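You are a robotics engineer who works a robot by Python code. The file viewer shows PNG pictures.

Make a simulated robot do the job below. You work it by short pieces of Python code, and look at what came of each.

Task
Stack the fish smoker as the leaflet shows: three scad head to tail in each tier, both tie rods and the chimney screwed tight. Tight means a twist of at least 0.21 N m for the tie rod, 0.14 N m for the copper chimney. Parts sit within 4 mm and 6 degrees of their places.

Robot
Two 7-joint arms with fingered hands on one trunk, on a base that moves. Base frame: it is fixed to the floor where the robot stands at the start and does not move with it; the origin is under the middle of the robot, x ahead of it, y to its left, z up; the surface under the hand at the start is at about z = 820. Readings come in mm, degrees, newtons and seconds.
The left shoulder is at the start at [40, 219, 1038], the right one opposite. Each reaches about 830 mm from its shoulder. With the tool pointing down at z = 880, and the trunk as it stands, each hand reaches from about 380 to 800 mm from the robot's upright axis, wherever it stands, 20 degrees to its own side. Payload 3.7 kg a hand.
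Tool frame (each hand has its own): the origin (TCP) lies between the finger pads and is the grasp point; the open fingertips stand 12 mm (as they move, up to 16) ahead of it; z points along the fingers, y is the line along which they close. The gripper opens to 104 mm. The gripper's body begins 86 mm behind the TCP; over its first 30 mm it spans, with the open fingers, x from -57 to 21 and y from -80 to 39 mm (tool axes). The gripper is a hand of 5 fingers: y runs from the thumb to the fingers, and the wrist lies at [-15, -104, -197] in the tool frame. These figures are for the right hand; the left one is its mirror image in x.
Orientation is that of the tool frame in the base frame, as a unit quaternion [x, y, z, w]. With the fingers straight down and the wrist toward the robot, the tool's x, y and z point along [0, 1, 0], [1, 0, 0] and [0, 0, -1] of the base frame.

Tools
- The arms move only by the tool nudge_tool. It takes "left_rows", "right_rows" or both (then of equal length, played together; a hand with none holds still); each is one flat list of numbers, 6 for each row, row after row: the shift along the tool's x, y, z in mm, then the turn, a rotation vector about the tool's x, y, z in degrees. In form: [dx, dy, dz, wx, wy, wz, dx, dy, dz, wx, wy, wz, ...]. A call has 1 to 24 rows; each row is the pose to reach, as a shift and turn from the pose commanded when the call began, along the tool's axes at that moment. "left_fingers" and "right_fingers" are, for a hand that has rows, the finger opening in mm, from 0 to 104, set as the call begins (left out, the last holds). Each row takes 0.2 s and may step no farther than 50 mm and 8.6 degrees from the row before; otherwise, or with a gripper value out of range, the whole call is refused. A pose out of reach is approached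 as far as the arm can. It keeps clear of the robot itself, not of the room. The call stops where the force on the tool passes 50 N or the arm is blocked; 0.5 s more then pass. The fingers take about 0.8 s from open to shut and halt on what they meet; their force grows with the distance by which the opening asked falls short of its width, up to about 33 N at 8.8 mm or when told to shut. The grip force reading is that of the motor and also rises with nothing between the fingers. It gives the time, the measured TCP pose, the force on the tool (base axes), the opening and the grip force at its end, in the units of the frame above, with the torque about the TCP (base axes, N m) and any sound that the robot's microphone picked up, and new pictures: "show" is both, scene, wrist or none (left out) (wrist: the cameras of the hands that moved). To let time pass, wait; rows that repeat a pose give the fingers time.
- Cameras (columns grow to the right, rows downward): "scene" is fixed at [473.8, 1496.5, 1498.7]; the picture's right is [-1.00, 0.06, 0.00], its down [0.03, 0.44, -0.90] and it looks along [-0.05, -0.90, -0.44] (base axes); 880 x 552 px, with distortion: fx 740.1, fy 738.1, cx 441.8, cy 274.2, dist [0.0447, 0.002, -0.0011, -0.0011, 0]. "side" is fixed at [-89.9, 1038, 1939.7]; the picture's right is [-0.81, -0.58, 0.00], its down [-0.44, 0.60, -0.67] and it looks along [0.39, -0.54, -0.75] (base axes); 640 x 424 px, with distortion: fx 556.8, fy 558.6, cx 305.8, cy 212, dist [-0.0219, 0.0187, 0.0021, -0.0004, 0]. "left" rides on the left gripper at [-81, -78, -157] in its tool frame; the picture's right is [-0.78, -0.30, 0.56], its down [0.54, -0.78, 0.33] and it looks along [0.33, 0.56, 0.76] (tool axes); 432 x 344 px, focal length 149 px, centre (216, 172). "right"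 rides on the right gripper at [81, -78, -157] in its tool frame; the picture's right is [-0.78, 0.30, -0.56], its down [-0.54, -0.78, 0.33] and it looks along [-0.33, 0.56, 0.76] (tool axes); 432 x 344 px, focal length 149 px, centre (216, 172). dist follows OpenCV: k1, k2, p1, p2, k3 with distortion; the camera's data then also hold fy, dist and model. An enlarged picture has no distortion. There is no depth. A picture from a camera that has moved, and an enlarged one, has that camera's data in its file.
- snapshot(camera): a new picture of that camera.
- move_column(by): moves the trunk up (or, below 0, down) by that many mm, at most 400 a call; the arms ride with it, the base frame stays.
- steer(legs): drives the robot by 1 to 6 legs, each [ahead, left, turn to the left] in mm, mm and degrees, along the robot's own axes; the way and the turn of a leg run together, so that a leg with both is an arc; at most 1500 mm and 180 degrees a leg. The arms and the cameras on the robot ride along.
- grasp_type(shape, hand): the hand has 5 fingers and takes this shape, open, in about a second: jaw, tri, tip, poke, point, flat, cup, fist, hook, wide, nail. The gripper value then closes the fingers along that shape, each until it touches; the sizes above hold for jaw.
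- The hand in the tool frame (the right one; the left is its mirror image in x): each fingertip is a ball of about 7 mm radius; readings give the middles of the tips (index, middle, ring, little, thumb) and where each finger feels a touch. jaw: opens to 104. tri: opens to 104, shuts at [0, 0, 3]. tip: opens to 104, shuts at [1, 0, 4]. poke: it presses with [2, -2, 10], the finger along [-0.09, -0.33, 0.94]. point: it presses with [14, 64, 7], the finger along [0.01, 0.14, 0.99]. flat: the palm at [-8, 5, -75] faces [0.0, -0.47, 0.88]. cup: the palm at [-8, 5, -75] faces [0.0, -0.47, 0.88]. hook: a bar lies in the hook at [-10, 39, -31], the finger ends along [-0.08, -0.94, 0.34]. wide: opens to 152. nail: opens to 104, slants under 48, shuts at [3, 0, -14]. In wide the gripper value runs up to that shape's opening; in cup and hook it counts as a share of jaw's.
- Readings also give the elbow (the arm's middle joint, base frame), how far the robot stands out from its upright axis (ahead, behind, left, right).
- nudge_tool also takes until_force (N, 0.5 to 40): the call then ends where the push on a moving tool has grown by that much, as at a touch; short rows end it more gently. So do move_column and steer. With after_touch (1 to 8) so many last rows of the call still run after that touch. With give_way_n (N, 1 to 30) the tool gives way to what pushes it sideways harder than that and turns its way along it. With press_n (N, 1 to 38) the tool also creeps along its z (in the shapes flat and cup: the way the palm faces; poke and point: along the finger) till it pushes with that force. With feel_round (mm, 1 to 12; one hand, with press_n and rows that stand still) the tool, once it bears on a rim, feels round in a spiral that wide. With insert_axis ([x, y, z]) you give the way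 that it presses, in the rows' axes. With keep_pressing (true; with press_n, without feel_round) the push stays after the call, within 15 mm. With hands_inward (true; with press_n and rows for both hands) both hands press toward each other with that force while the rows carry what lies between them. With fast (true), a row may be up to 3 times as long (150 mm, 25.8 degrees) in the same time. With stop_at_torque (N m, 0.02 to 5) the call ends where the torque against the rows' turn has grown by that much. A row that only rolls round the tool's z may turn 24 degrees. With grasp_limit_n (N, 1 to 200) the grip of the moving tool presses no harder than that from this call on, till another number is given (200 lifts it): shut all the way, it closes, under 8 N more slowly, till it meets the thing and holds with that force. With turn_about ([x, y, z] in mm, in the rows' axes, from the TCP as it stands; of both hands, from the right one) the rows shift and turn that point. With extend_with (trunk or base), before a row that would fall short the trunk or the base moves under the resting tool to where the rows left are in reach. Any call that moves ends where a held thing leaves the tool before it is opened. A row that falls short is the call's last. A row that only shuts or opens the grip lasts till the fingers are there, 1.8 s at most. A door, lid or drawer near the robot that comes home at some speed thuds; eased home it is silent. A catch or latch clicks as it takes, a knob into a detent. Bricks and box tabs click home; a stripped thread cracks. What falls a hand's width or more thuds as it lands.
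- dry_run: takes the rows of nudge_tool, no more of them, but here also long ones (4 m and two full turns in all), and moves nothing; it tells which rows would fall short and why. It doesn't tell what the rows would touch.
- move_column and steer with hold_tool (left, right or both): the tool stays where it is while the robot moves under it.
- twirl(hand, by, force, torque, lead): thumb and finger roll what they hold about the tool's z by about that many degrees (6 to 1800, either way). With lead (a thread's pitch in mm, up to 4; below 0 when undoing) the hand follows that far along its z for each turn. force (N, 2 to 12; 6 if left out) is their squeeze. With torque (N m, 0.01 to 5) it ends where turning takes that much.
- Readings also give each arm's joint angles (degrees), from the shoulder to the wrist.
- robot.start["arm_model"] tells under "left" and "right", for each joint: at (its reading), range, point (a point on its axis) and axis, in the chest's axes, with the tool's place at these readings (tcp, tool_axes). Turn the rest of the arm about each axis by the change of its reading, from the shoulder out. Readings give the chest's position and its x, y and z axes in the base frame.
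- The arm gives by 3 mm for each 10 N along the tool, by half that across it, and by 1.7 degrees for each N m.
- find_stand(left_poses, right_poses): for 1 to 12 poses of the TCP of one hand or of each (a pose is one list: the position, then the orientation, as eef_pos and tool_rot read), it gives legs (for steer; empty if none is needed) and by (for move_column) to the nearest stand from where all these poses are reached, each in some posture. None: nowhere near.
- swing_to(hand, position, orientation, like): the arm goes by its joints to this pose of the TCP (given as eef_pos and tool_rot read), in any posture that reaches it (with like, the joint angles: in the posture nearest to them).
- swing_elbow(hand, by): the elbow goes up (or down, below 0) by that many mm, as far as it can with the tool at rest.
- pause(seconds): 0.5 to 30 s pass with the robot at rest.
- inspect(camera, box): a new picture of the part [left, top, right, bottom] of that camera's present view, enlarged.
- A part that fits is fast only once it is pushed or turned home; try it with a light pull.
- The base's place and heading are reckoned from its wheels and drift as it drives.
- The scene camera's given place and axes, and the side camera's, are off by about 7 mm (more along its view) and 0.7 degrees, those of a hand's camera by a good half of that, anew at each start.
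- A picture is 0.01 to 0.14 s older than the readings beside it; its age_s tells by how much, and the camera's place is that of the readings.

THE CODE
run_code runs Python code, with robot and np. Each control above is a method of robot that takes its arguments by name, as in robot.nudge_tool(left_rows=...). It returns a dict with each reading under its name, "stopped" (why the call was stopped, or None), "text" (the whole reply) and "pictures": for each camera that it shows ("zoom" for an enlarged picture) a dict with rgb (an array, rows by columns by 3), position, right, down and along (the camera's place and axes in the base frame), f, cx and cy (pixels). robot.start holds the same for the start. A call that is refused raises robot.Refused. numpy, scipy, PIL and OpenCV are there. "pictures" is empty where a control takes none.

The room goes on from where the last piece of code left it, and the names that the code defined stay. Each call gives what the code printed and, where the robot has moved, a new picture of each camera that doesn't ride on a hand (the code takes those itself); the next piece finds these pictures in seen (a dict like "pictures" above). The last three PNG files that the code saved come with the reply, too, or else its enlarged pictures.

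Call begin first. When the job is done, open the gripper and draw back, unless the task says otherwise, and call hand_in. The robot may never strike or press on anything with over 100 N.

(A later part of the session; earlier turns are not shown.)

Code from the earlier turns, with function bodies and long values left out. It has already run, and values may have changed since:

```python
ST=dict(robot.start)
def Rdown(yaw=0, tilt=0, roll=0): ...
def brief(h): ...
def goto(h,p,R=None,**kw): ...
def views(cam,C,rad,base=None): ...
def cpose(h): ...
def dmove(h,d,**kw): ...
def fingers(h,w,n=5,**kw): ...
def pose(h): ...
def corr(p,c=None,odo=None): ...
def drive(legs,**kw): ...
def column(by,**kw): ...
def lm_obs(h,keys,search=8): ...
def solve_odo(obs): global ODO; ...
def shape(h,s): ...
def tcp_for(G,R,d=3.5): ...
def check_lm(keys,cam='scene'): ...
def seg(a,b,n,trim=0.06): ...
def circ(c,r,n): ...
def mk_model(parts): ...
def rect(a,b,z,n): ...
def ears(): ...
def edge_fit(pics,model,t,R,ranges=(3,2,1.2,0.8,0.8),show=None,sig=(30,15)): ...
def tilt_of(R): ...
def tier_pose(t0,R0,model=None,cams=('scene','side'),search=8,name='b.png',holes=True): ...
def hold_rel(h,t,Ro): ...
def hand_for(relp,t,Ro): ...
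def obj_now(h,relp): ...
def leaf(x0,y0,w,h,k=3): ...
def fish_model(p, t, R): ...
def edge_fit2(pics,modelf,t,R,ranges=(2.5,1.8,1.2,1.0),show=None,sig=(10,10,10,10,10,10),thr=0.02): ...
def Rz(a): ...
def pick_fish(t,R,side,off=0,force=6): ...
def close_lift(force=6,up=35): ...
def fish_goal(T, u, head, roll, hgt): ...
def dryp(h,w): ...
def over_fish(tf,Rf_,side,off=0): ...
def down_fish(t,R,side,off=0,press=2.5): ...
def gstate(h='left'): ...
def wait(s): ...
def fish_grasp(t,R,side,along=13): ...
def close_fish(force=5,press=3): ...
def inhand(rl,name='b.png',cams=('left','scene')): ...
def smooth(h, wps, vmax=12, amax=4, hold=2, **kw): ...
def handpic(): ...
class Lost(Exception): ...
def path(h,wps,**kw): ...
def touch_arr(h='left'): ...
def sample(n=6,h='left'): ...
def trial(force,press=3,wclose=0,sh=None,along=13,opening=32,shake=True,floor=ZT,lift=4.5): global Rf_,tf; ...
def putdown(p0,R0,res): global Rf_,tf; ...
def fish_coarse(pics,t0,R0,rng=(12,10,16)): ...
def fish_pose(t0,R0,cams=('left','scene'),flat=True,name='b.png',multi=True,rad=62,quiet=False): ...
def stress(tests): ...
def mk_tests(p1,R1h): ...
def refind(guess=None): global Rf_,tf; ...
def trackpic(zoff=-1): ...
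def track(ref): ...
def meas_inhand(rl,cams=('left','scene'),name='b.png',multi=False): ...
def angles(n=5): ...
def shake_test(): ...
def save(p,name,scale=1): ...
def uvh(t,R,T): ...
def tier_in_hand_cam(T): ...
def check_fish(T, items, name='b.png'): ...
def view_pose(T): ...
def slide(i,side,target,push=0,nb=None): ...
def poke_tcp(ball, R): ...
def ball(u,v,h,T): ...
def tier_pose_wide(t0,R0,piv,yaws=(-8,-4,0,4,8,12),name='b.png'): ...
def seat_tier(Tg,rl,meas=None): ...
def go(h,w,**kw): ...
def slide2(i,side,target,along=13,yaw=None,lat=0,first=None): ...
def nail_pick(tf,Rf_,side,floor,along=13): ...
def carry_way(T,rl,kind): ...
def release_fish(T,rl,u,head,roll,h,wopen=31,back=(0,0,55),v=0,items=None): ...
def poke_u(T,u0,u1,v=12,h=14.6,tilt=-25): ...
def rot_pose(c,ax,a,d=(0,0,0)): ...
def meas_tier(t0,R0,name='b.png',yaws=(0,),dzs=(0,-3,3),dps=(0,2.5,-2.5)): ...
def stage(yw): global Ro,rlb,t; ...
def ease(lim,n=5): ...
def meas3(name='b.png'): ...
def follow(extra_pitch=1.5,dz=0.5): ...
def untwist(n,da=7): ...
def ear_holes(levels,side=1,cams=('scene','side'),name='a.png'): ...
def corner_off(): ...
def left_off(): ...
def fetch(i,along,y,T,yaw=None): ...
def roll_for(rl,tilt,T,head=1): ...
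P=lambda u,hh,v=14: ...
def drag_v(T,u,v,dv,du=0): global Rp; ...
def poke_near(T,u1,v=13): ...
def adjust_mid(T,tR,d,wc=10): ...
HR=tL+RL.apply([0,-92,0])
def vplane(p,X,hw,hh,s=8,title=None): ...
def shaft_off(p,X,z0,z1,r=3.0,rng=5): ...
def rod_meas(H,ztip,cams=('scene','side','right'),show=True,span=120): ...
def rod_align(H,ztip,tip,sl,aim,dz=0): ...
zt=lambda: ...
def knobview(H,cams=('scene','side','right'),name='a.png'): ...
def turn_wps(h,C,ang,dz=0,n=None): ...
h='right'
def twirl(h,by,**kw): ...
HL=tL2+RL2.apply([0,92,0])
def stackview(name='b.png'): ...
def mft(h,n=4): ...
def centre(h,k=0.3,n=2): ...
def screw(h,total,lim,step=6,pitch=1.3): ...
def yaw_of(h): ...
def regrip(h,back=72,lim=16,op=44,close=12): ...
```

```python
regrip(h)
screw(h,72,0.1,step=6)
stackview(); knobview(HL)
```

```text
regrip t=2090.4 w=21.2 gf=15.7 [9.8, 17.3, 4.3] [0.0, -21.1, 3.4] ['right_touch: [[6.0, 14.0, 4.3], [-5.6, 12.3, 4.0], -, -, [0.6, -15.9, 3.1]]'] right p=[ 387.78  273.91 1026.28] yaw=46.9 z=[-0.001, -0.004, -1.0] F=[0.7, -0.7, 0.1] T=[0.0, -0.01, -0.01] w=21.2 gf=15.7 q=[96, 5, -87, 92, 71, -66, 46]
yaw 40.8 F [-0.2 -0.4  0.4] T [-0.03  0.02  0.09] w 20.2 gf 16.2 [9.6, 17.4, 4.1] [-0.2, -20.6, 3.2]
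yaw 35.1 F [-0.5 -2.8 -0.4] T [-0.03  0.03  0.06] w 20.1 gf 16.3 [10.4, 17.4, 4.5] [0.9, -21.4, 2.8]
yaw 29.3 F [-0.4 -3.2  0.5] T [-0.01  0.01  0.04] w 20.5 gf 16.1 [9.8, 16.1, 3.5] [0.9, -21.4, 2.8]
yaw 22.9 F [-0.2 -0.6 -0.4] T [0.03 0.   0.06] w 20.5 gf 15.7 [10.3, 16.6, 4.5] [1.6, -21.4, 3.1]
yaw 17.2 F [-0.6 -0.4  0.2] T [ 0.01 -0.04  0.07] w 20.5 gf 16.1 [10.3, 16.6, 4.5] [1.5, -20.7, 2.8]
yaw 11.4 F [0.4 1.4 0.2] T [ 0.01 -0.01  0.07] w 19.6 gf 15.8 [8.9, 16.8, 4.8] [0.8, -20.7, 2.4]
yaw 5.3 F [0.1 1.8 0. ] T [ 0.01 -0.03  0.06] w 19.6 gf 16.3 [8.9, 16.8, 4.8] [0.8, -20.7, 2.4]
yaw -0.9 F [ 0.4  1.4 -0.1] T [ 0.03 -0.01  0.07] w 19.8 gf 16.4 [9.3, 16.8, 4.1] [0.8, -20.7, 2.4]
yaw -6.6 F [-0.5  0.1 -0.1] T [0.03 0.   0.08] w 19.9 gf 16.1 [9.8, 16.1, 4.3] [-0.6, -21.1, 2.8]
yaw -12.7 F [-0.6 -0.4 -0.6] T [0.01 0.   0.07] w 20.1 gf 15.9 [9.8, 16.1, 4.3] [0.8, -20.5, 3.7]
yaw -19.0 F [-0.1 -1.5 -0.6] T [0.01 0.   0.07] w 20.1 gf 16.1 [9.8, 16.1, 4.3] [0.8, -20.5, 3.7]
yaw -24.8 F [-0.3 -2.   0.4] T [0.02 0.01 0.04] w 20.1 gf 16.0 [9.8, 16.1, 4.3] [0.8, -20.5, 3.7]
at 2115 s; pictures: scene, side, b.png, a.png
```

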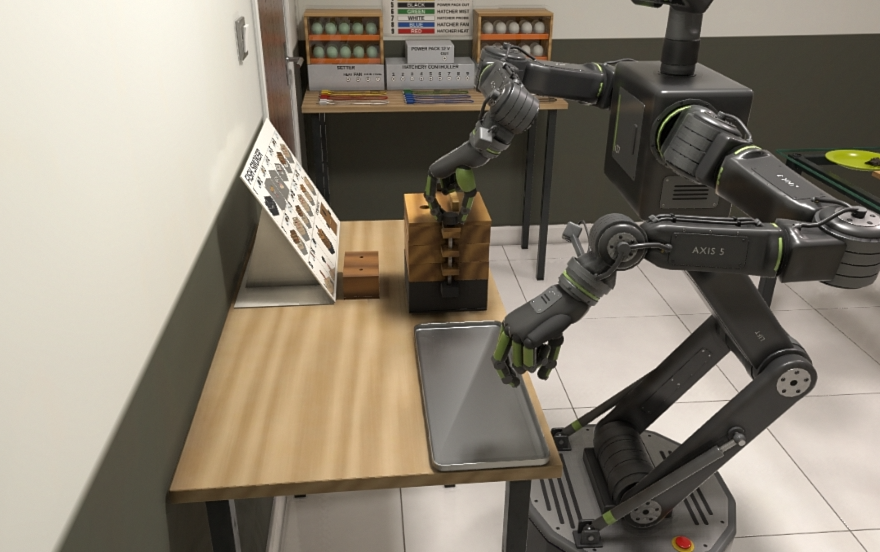

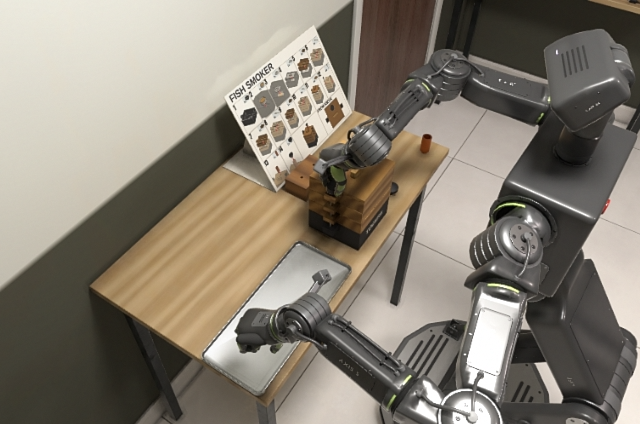

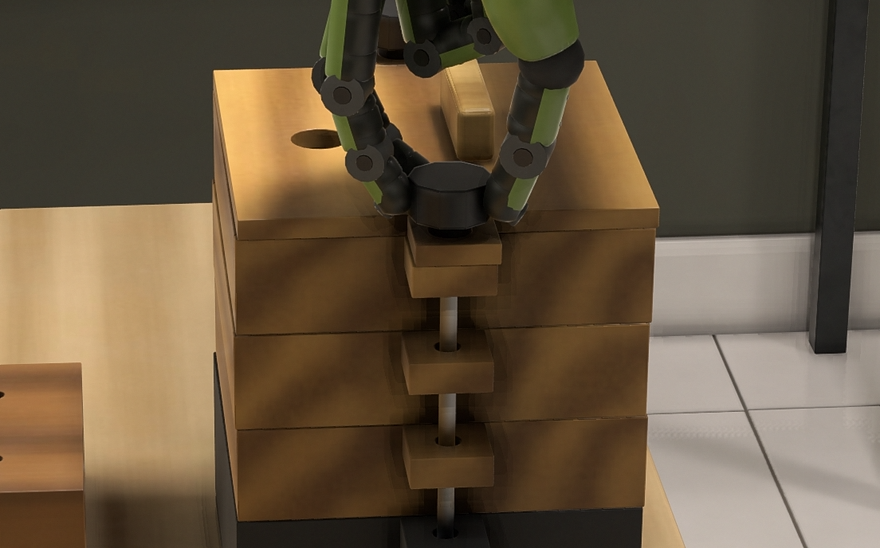

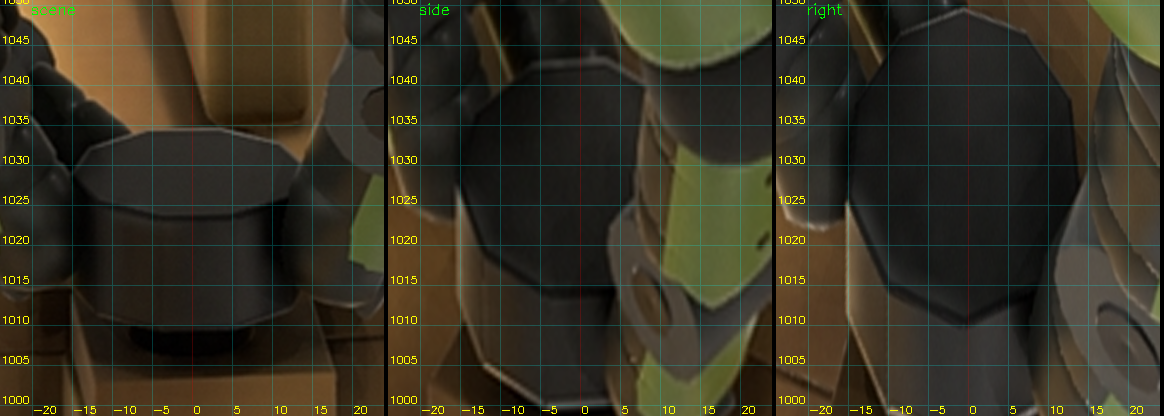

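```python
KL=cpose(h)[0].copy(); print(KL)
def hop(h,P,yaw,z=1026.0,up=1068):
    fingers(h,44,3); p0,R0=cpose(h)
    goto(h,[p0[0],p0[1],p0[2]+22],None,step=6,quiet=True)
    go(h,[([p0[0],p0[1],up],R0),([P[0],P[1],up],Rdown(yaw)),([P[0],P[1],z+22],Rdown(yaw))],vmax=14,amax=5)
    r=goto(h,[P[0],P[1],z],Rdown(yaw),step=4,until_force=3)
    if r['stopped']: raise Lost('touch')
hop(h,[395.9,90.3],45)
stackview(); knobview(HR)
```

```text
[ 389.02  274.28 1024.57]
right p=[ 395.82   91.34 1048.58] yaw=44.9 z=[0.002, 0.004, -1.0] F=[-0.2, 0.3, -0.1] T=[0.0, 0.0, 0.04] w=44.0 gf=0.1 q=[98, 37, -84, 113, 79, -66, 35]
right p=[ 394.13   89.53 1027.98] yaw=44.8 z=[0.002, 0.006, -1.0] F=[1.1, -0.1, -0.7] T=[0.0, -0.01, 0.03] w=44.0 gf=0.1 q=[96, 37, -86, 114, 76, -64, 36]
at 2124 s; pictures: scene, side, b.png, a.png
```

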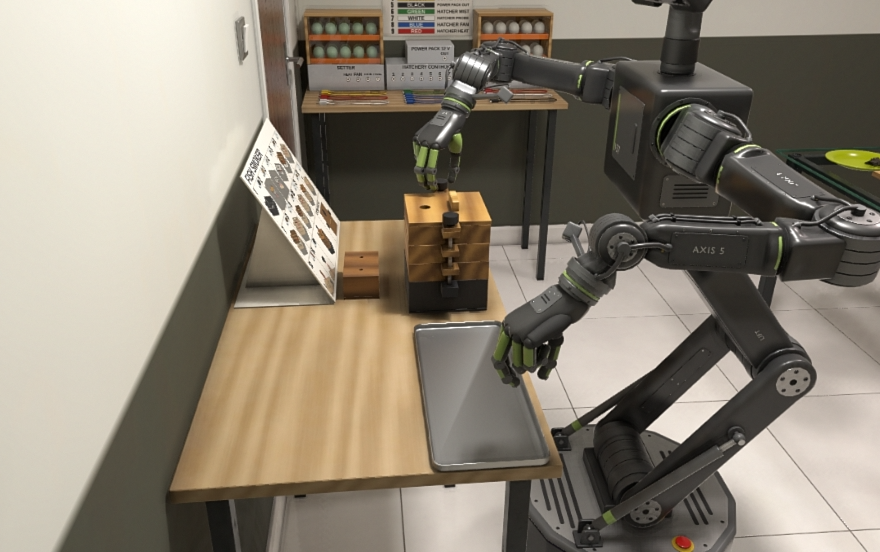

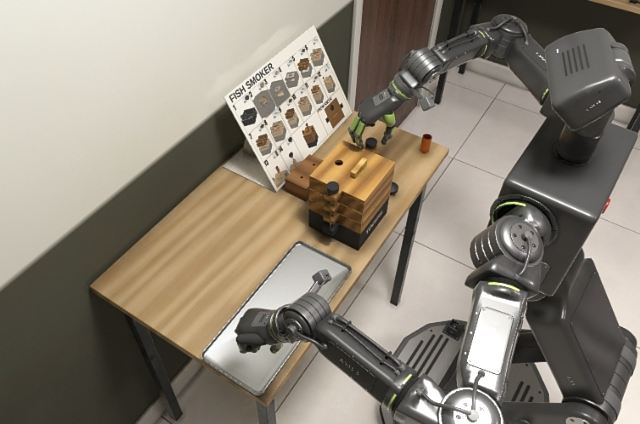

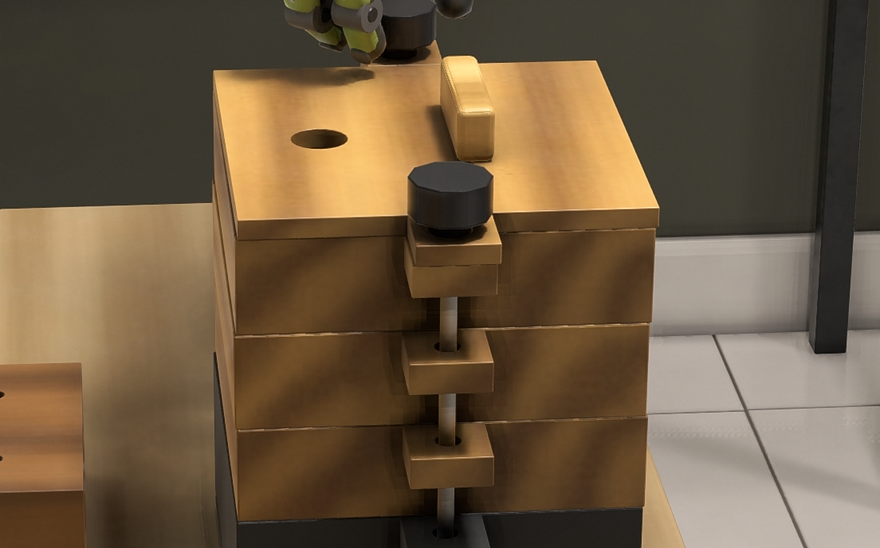

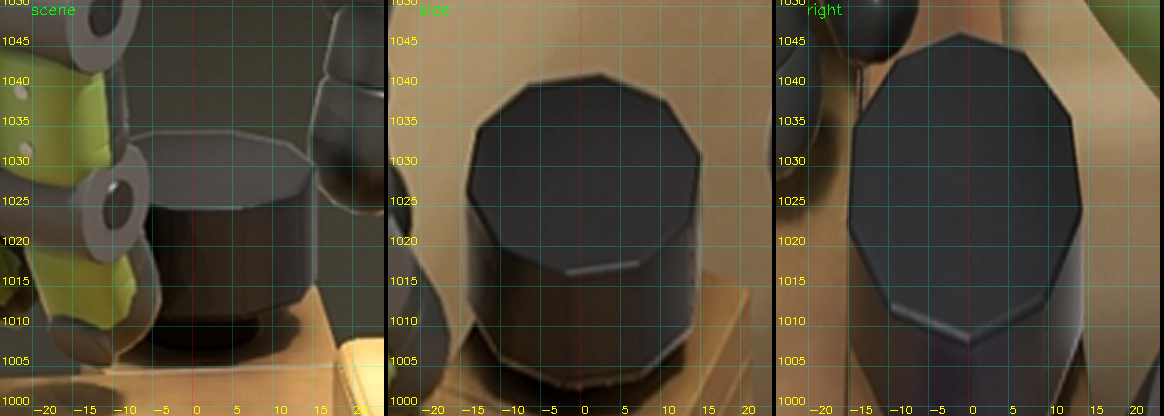

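```python
path(h,turn_wps(h,cpose(h)[0],12),astep=8,hold=1,quiet=True)
fingers(h,12,5,grasp_limit_n=16); centre(h); print(gstate(h),brief(h))
if not screw(h,72,0.12,step=12):
    regrip(h); screw(h,72,0.12,step=9)
stackview(); knobview(HR)
```

```text
t=2129.4 w=21.2 gf=16.0 [9.3, 16.3, 3.8] [0.4, -18.7, 2.8] ['right_touch: [[6.6, 13.1, 3.6], [-8.1, 13.9, 3.9], -, -, [0.3, -13.9, 3.8]]'] right p=[ 395.52   90.33 1026.78] yaw=56.8 z=[-0.002, 0.001, -1.0] F=[-0.1, 0.1, -0.2] T=[0.03, 0.03, -0.01] w=21.2 gf=16.0 q=[96, 38, -86, 110, 86, -60, 18]
yaw 45.1 F [ 1.3 -0.6  0.2] T [0.01 0.01 0.03] w 20.9 gf 16.3 [9.3, 16.3, 3.8] [0.4, -18.7, 2.8]
yaw 33.1 F [0.4 0.2 0.2] T [ 0.01 -0.01  0.03] w 20.9 gf 15.8 [9.3, 16.3, 3.8] [0.4, -18.7, 2.8]
yaw 21.1 F [-0.1  0.2 -0.2] T [0.03 0.01 0.04] w 20.8 gf 16.1 [9.3, 16.3, 3.8] [0.4, -18.7, 2.8]
yaw 8.8 F [0.2 3.  0.6] T [0.03 0.02 0.04] w 20.7 gf 16.2 [10.0, 17.2, 4.4] [0.7, -19.4, 2.7]
yaw -3.2 F [-0.4 -0.1  0.2] T [ 0.01 -0.03  0.01] w 20.1 gf 15.2 [10.0, 17.2, 4.4] [-0.8, -19.4, 3.4]
yaw -14.9 F [ 0.4  3.  -0.2] T [ 0.01 -0.03  0.06] w 20.8 gf 16.1 [8.1, 17.6, 3.6] [-0.8, -19.4, 3.4]
regrip t=2149.9 w=21.0 gf=16.1 [8.7, 16.1, 4.3] [0.6, -19.5, 3.2] ['right_touch: [[5.9, 12.4, 3.3], [-7.2, 13.2, 4.3], -, -, [0.2, -14.4, 3.1]]'] right p=[ 395.02   92.33 1026.48] yaw=56.8 z=[0.006, 0.007, -1.0] F=[0.9, -0.2, 0.6] T=[0.02, -0.01, 0.01] w=21.0 gf=16.1 q=[94, 38, -85, 110, 85, -60, 18]
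yaw 48.0 F [ 0.2  1.6 -0.1] T [ 0.03 -0.04  0.04] w 20.9 gf 15.9 [7.8, 15.6, 3.9] [0.7, -19.7, 3.7]
yaw 38.8 F [0.  2.3 0.4] T [ 0.01 -0.04  0.07] w 21.0 gf 15.9 [7.8, 15.6, 3.9] [0.7, -19.7, 3.7]
yaw 29.8 F [ 0.5  1.4 -0.1] T [ 0.01 -0.01  0.09] w 21.0 gf 16.4 [7.8, 15.6, 3.9] [0.7, -19.7, 3.7]
yaw 21.0 F [0.8 2.6 0.1] T [ 0.03 -0.04  0.1 ] w 21.0 gf 16.3 [7.8, 15.6, 3.9] [0.7, -19.7, 3.7]
yaw 12.0 F [ 0.9  3.2 -0.2] T [ 0.03 -0.02  0.07] w 21.0 gf 16.1 [7.8, 15.6, 3.9] [-1.6, -19.7, 3.4]
yaw 3.1 F [ 3.  -0.4  0.4] T [-0.01 -0.04  0.07] w 21.0 gf 16.3 [7.8, 15.6, 3.9] [-1.6, -19.7, 3.4]
yaw -6.1 F [ 0.  -1.2 -0.9] T [-0.01 -0.04  0.09] w 21.0 gf 15.8 [7.8, 15.6, 3.9] [-1.6, -19.7, 3.4]
yaw -15.0 F [ 3.2  0.  -0. ] T [ 0.01 -0.04  0.09] w 21.0 gf 15.8 [7.8, 15.6, 3.9] [-1.6, -19.7, 3.4]
at 2166 s; pictures: scene, side, b.png, a.png
```

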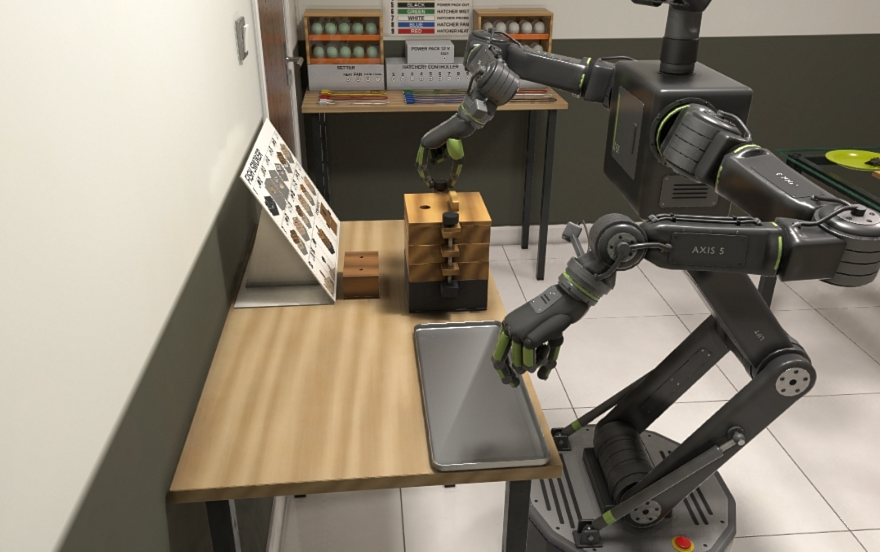

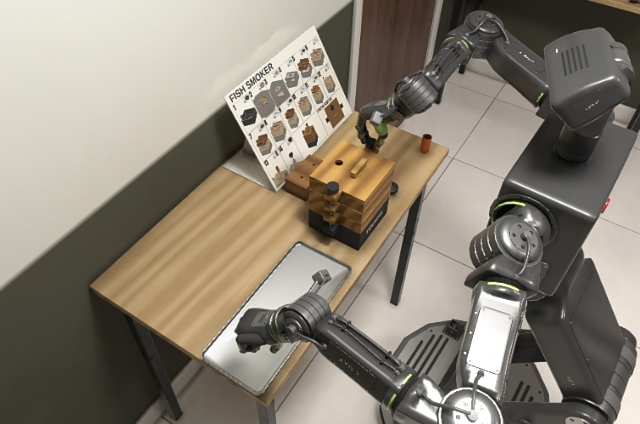

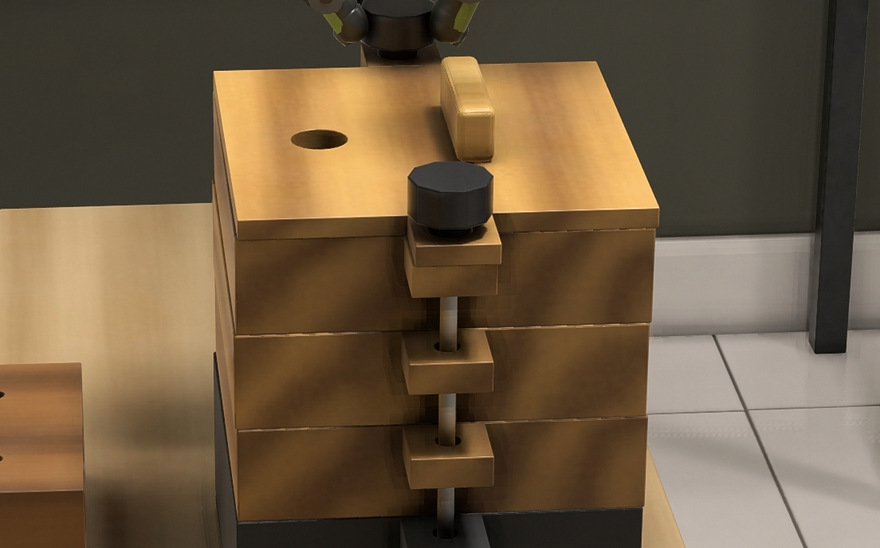

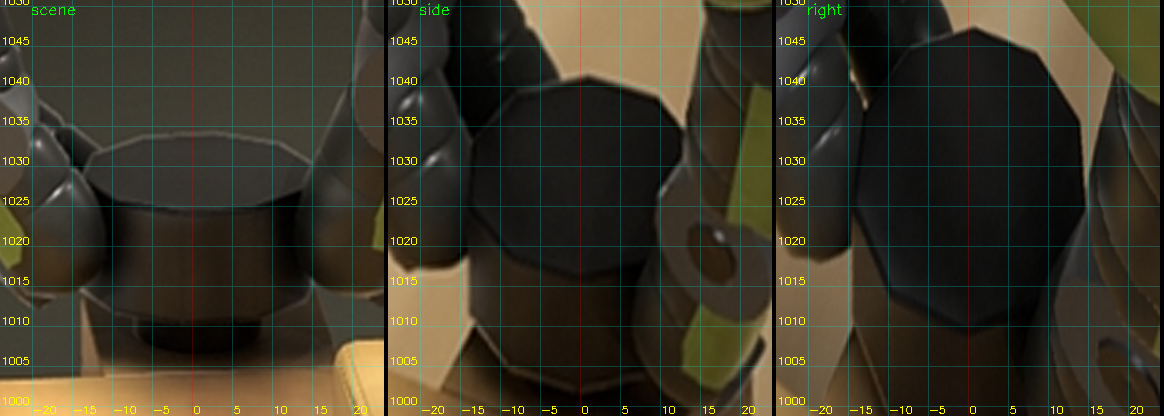

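```python
regrip(h)
screw(h,72,0.18,step=6)
stackview(); knobview(HR)
```

```text
regrip t=2175.3 w=24.2 gf=16.3 [7.9, 17.0, 2.8] [0.4, -20.4, 2.0] ['right_touch: [[5.4, 12.5, 3.6], [-7.8, 12.1, 2.9], -, -, [0.1, -14.9, 3.1]]'] right p=[ 396.12   91.94 1025.18] yaw=56.6 z=[0.006, 0.005, -1.0] F=[-1.6, -1.3, 0.9] T=[0.0, -0.04, 0.03] w=24.2 gf=16.3 q=[95, 38, -85, 110, 85, -60, 19]
yaw 50.8 F [-0.  -1.2 -0.1] T [ 0.07 -0.04  0.12] w 23.1 gf 16.4 [7.9, 17.0, 2.8] [-2.2, -21.0, 2.9]
yaw 45.2 F [-0.8 -1.2 -0.2] T [ 0.04 -0.03  0.08] w 23.4 gf 16.4 [8.7, 17.0, 3.4] [-1.4, -19.6, 1.8]
yaw 38.9 F [ 0.  -0.8 -0.6] T [ 0.04 -0.01  0.12] w 22.8 gf 16.4 [8.1, 17.5, 4.0] [0.1, -20.0, 3.2]
yaw 33.3 F [ 0.  -0.4  0.8] T [0.03 0.   0.13] w 22.8 gf 16.2 [8.1, 17.5, 4.0] [0.1, -20.0, 3.2]
yaw 27.0 F [ 0.4 -0.2  0. ] T [ 0.01 -0.01  0.07] w 23.0 gf 16.1 [8.1, 17.5, 4.0] [0.1, -20.0, 3.2]
yaw 20.9 F [-0.3 -0.9  0.6] T [ 0.01 -0.03  0.14] w 23.5 gf 16.2 [8.3, 16.6, 4.0] [-1.3, -20.0, 2.6]
yaw 15.0 F [-0.2 -0.7  0.7] T [ 0.03 -0.04  0.12] w 23.5 gf 15.2 [8.3, 16.6, 4.0] [-1.3, -20.0, 2.6]
yaw 9.1 F [-0.4 -1.8 -0. ] T [ 0.   -0.04  0.17] w 23.6 gf 16.1 [8.3, 16.6, 4.0] [0.0, -20.0, 1.4]
yaw 3.1 F [-0.1 -1.6  0.6] T [ 0.01 -0.03  0.13] w 23.6 gf 15.7 [8.3, 16.6, 4.0] [0.0, -20.0, 1.4]
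yaw -2.9 F [ 0.  -3.4 -0.2] T [ 0.01 -0.02  0.17] w 24.0 gf 16.0 [8.1, 17.4, 2.6] [0.5, -20.1, 1.9]
yaw -8.9 F [-0.2 -1.3  0. ] T [-0.01  0.02  0.17] w 23.4 gf 15.7 [8.1, 17.4, 2.6] [-0.9, -20.1, 3.1]
yaw -14.9 F [-0.8 -0.6 -0.4] T [0.   0.04 0.17] w 23.4 gf 15.9 [8.1, 17.4, 2.6] [0.0, -20.4, 3.0]
at 2197 s; pictures: scene, side, b.png, a.png
```

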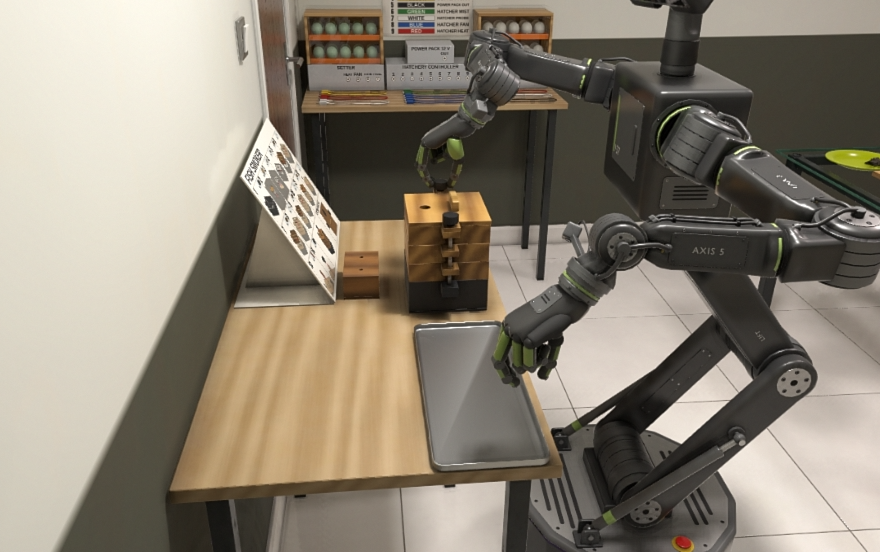

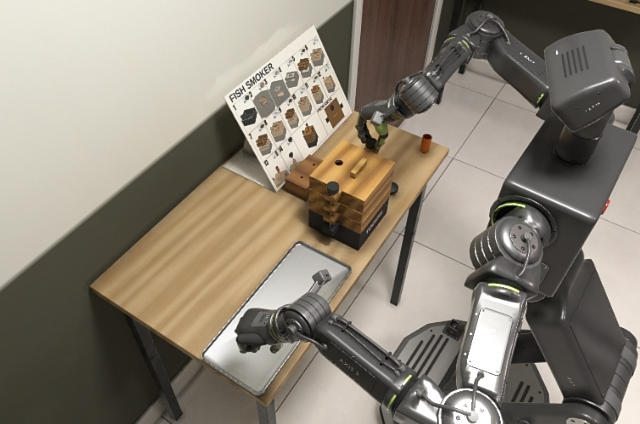

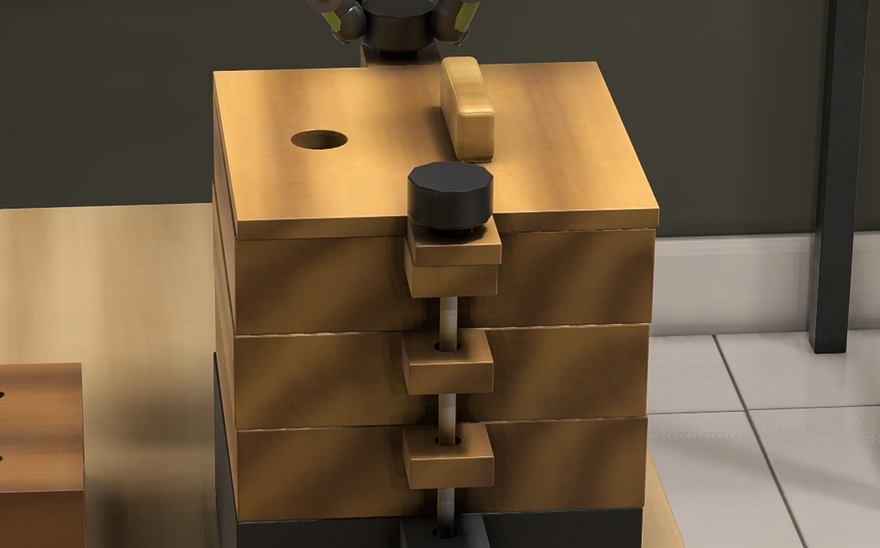

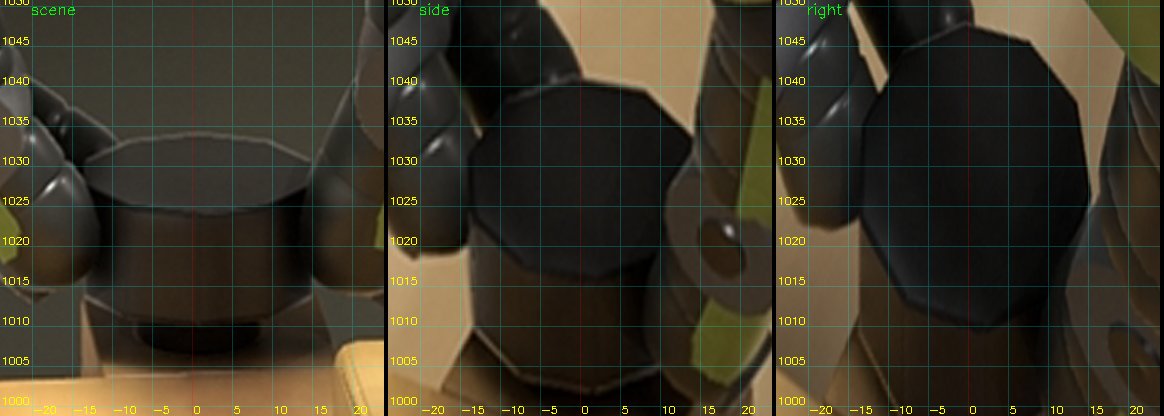

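```python
KR=cpose(h)[0].copy(); print(KR)
hop(h,[387.6,274.2],47)
fingers(h,12,5,grasp_limit_n=18); centre(h); print(gstate(h),brief(h))
if not screw(h,72,0.22,step=9):
    regrip(h,lim=18); screw(h,72,0.22,step=6)
stackview(); knobview(HL)
```

```text
[ 395.78   89.74 1026.45]
right p=[ 389.28  275.21 1048.18] yaw=46.8 z=[0.004, -0.001, -1.0] F=[0.2, 0.2, 0.5] T=[0.03, -0.04, 0.0] w=44.2 gf=0.1 q=[98, 4, -84, 91, 73, -68, 45]
right p=[ 388.48  273.21 1025.48] yaw=46.8 z=[0.004, -0.001, -1.0] F=[-0.6, -0.7, 0.8] T=[0.01, -0.01, -0.01] w=44.2 gf=0.1 q=[96, 5, -86, 93, 70, -67, 46]
t=2211.8 w=20.2 gf=17.9 [10.2, 16.6, 3.6] [-0.6, -20.1, 2.7] ['right_touch: [[6.5, 13.6, 3.9], [-5.3, 12.7, 4.1], -, -, [-0.1, -14.3, 2.3]]'] right p=[ 388.39  272.71 1025.08] yaw=46.8 z=[0.004, -0.001, -1.0] F=[1.1, -1.9, -0.5] T=[-0.03, -0.01, -0.01] w=20.2 gf=17.9 q=[96, 5, -86, 93, 70, -67, 46]
yaw 38.4 F [ 0.8  2.1 -0. ] T [ 0.03 -0.03  0.12] w 20.8 gf 17.9 [7.7, 16.9, 3.4] [-0.9, -20.2, 2.6]
yaw 29.0 F [ 0.2 -0.1  0.5] T [0.02 0.01 0.17] w 20.7 gf 17.9 [7.7, 16.9, 3.4] [0.5, -20.4, 2.8]
yaw 20.2 F [-0.  -0.2 -0.3] T [-0.03  0.02  0.2 ] w 20.7 gf 17.8 [7.7, 16.9, 3.4] [0.5, -20.4, 2.8]
yaw 11.4 F [-0.1 -1.2 -0. ] T [-0.03  0.01  0.14] w 20.3 gf 18.4 [8.5, 17.1, 3.4] [0.5, -20.4, 2.8]
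yaw 2.1 F [-0.8 -1.2  0. ] T [-0.01  0.04  0.17] w 20.7 gf 18.1 [8.5, 17.1, 3.4] [-0.1, -19.7, 3.3]
yaw -6.9 F [-0.6 -0.7  0. ] T [-0.01  0.03  0.2 ] w 20.7 gf 17.7 [7.7, 16.9, 3.1] [0.9, -20.1, 2.4]
yaw -15.8 F [-0.2 -1.1 -0.4] T [ 0.03 -0.01  0.2 ] w 20.7 gf 17.7 [7.7, 16.9, 3.1] [-0.2, -19.6, 3.3]
yaw -24.8 F [-0.6 -0.8  0.4] T [0.02 0.03 0.22] w 20.7 gf 17.9 [7.7, 16.9, 3.1] [-1.1, -19.9, 3.0]
regrip t=2235.7 w=22.5 gf=18.2 [9.4, 17.9, 2.8] [0.1, -19.6, 3.8] ['right_touch: [[7.0, 14.2, 3.1], [-7.2, 13.2, 4.0], -, -, [-0.2, -13.7, 2.6]]'] right p=[ 387.18  273.31 1025.98] yaw=46.8 z=[-0.003, -0.001, -1.0] F=[-0.2, -0.2, 0.0] T=[-0.01, -0.01, 0.04] w=22.5 gf=18.2 q=[95, 5, -86, 92, 70, -68, 46]
yaw 41.2 F [-0.6  2.   0.2] T [ 0.   -0.01  0.16] w 22.5 gf 17.8 [9.3, 17.3, 2.7] [-1.9, -18.2, 3.1]
yaw 35.2 F [0.4 1.4 0.2] T [ 0.07 -0.04  0.23] w 20.4 gf 18.1 [9.8, 17.5, 4.4] [-0.9, -18.3, 3.2]
at 2239 s; pictures: scene, side, b.png, a.png
```

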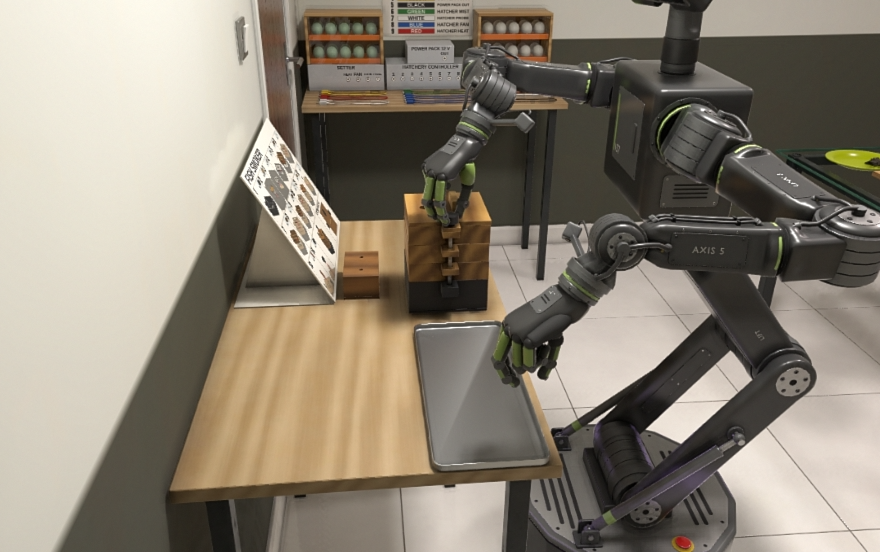

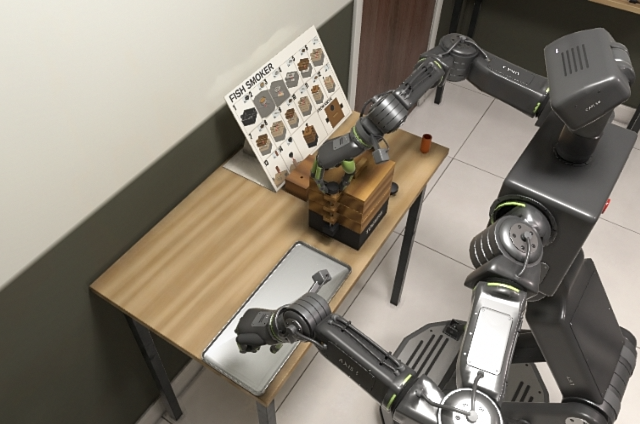

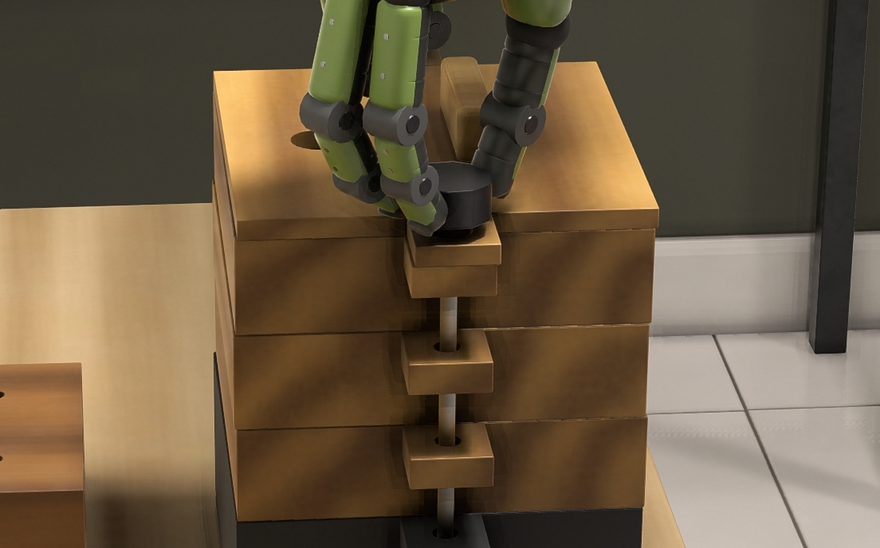

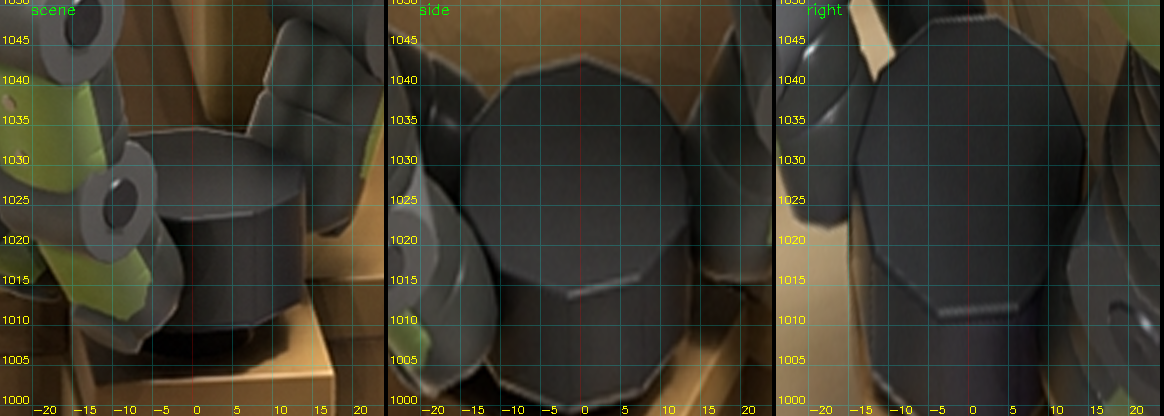

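```python
fingers(h,12,2,grasp_limit_n=22)
screw(h,60,0.31,step=6)
print(mft(h,4))
stackview(); knobview(HL)
```

```text
yaw 29.3 F [ 1.  -0.4 -0.2] T [0.   0.01 0.24] w 20.7 gf 21.4 [8.7, 17.0, 3.8] [0.2, -19.2, 3.3]
yaw 23.3 F [ 0.2 -2.  -0.2] T [ 0.01 -0.04  0.23] w 19.8 gf 21.9 [8.7, 17.0, 3.8] [0.2, -19.2, 3.3]
yaw 17.6 F [-0.4 -1.6 -0. ] T [-0.01 -0.02  0.27] w 19.7 gf 21.8 [8.7, 17.0, 3.8] [0.2, -19.2, 3.3]
yaw 11.2 F [-0.1 -1.5 -0. ] T [ 0.01 -0.06  0.25] w 19.7 gf 22.0 [8.7, 17.0, 3.8] [0.2, -19.2, 3.3]
yaw 5.5 F [ 0.7 -1.2 -0.1] T [-0.01 -0.03  0.27] w 19.7 gf 22.2 [8.7, 17.0, 3.8] [0.0, -19.2, 3.8]
yaw -0.6 F [ 0.2 -1.   0.1] T [-0.03  0.01  0.26] w 19.7 gf 21.9 [8.7, 17.0, 3.8] [0.0, -19.2, 3.8]
yaw -6.3 F [ 0.4 -1.8  0.4] T [0.01 0.   0.3 ] w 19.7 gf 22.3 [8.7, 17.0, 3.8] [0.0, -19.2, 3.8]
yaw -12.5 F [ 0.1 -1.   0.3] T [-0.01 -0.01  0.28] w 19.7 gf 21.8 [8.7, 17.0, 3.8] [0.0, -19.2, 3.8]
yaw -18.4 F [-0.6 -1.   0.4] T [ 0.   -0.01  0.33] w 20.1 gf 22.5 [8.7, 17.0, 3.8] [0.0, -19.2, 3.8]
(array([-1.48, -1.62,  0.15]), array([-0.02, -0.02,  0.32]))
at 2258 s; pictures: scene, side, b.png, a.png
```

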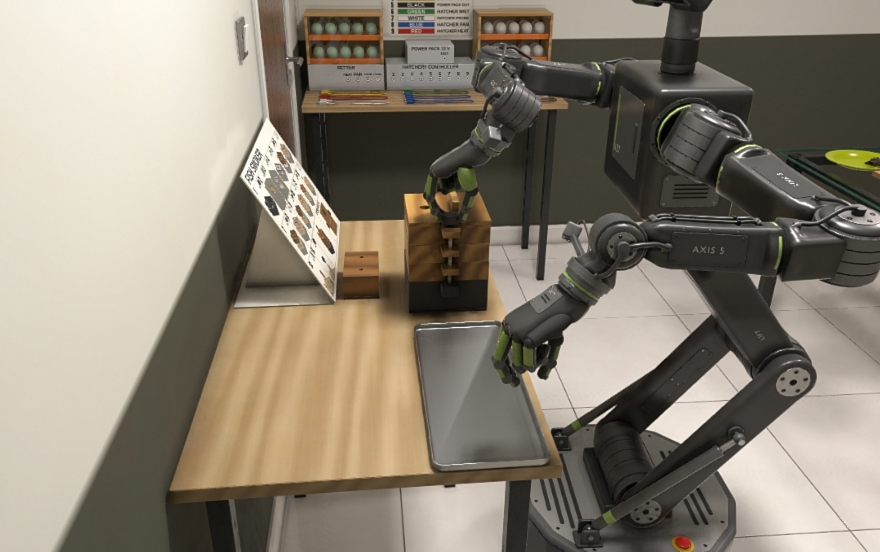

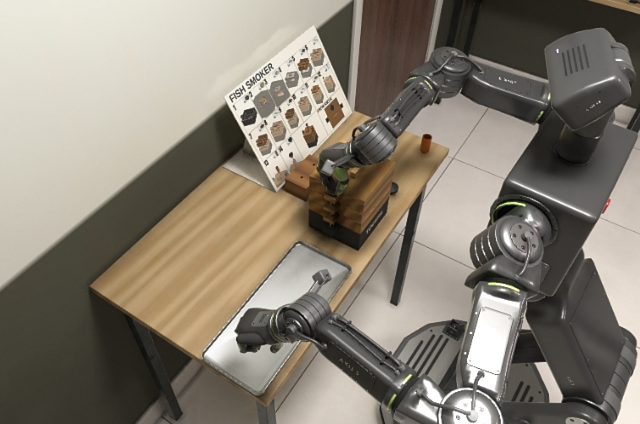

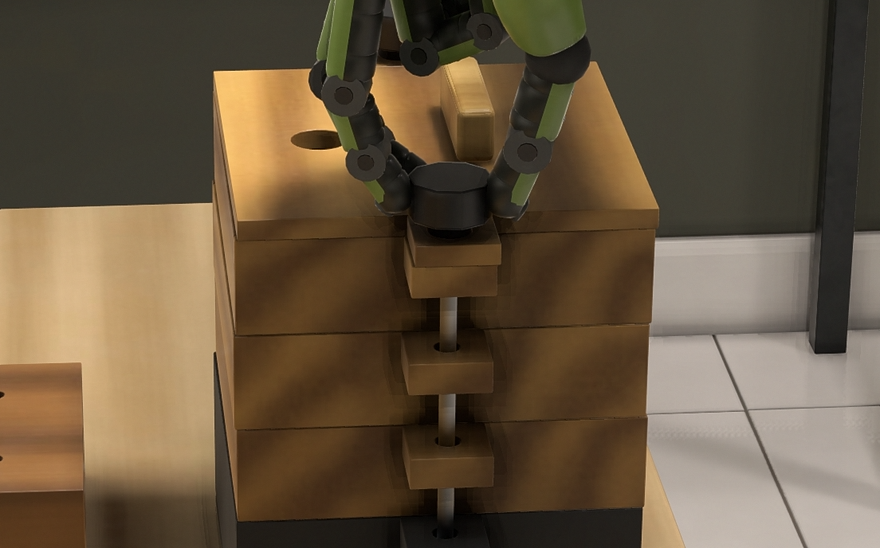

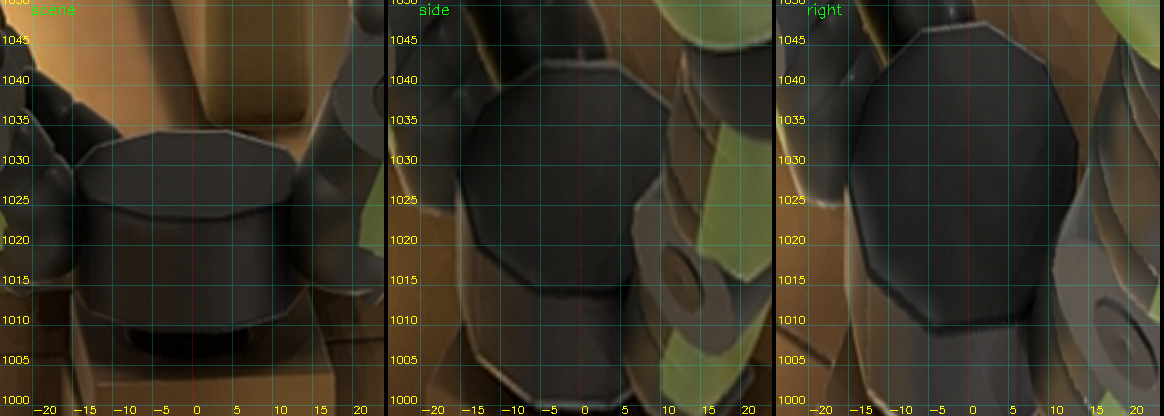

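```python
path(h,turn_wps(h,cpose(h)[0],3,n=1),quiet=True,hold=1)
hop(h,[395.7,90.6],57)
fingers(h,12,5,grasp_limit_n=22); centre(h); print(gstate(h),brief(h))
screw(h,72,0.33,step=6)
print(mft(h,4))
stackview(); knobview(HR)
```

```text
right p=[ 395.02   90.33 1047.88] yaw=56.5 z=[0.002, -0.001, -1.0] F=[-0.5, 0.9, 0.2] T=[-0.03, -0.01, 0.01] w=43.9 gf=0.1 q=[94, 37, -81, 109, 86, -65, 18]
right p=[ 394.02   91.93 1026.38] yaw=56.5 z=[0.002, -0.001, -1.0] F=[0.0, -0.7, -0.1] T=[-0.01, 0.01, -0.01] w=43.9 gf=0.0 q=[92, 37, -82, 110, 84, -63, 19]
t=2272.1 w=21.4 gf=15.0 [9.8, 17.1, 3.5] [1.6, -18.3, 4.1] ['right_touch: [[6.9, 13.0, 3.7], [-7.5, 15.4, 3.4], -, -, [-1.4, -14.0, 3.0]]'] right p=[ 393.52   91.63 1026.28] yaw=56.4 z=[0.002, -0.001, -1.0] F=[-0.9, -0.3, -0.8] T=[0.04, 0.02, -0.04] w=21.4 gf=15.0 q=[92, 38, -82, 110, 83, -63, 19]
yaw 51.2 F [-3.2  0.8  0.5] T [ 0.03 -0.02  0.08] w 20.6 gf 22.1 [9.8, 15.5, 3.9] [-0.5, -19.5, 2.9]
yaw 45.0 F [1.  2.4 0.2] T [-0.01  0.01  0.21] w 19.7 gf 22.6 [9.7, 15.8, 4.0] [1.5, -18.1, 2.6]
yaw 38.8 F [0.2 1.6 0.5] T [0.01 0.05 0.15] w 20.4 gf 21.8 [8.7, 15.5, 3.5] [3.1, -18.3, 3.4]
yaw 33.1 F [-1.8  2.8 -0.4] T [0.03 0.01 0.19] w 20.2 gf 21.9 [8.7, 15.5, 3.5] [0.9, -17.6, 3.2]
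yaw 27.3 F [-1.4  2.7 -0.8] T [0.02 0.03 0.18] w 20.1 gf 22.1 [7.8, 14.9, 3.9] [-1.0, -18.2, 3.2]
yaw 21.0 F [0.8 2.7 0.2] T [0.03 0.07 0.22] w 21.1 gf 22.6 [7.8, 15.3, 3.4] [0.3, -18.4, 2.6]
yaw 14.8 F [1.4 4.5 0.7] T [-0.01  0.01  0.14] w 20.4 gf 22.1 [9.7, 14.3, 3.2] [5.2, -16.2, 3.0]
yaw 9.0 F [ 1.2  5.4 -0.4] T [ 0.01 -0.01  0.03] w 21.1 gf 22.2 [9.2, 13.0, 2.9] [0.9, -16.7, 2.0]
yaw 3.0 F [ 0.8  5.  -0.1] T [ 0.02 -0.07  0.07] w 20.4 gf 22.5 [9.0, 11.9, 2.6] [-2.1, -17.3, 1.5]
yaw -3.0 F [2.3 5.6 0.2] T [0.01 0.   0.18] w 18.1 gf 21.3 [9.3, 10.2, 3.3] [1.1, -15.5, 3.2]
yaw -9.6 F [5.2 4.6 0.8] T [-0.01 -0.01 -0.01] w 10.8 gf 0.6 [8.1, 10.2, 3.0] [4.9, -7.8, 1.3]
yaw -15.5 F [2.3 2.4 1. ] T [-0.01 -0.01  0.02] w 11.8 gf 0.7 [8.1, 10.2, 3.0] [1.8, -11.8, 2.0]
(array([2.27, 2.  , 0.48]), array([-0.  , -0.01, -0.02]))
at 2301 s; pictures: scene, side, b.png, a.png
```

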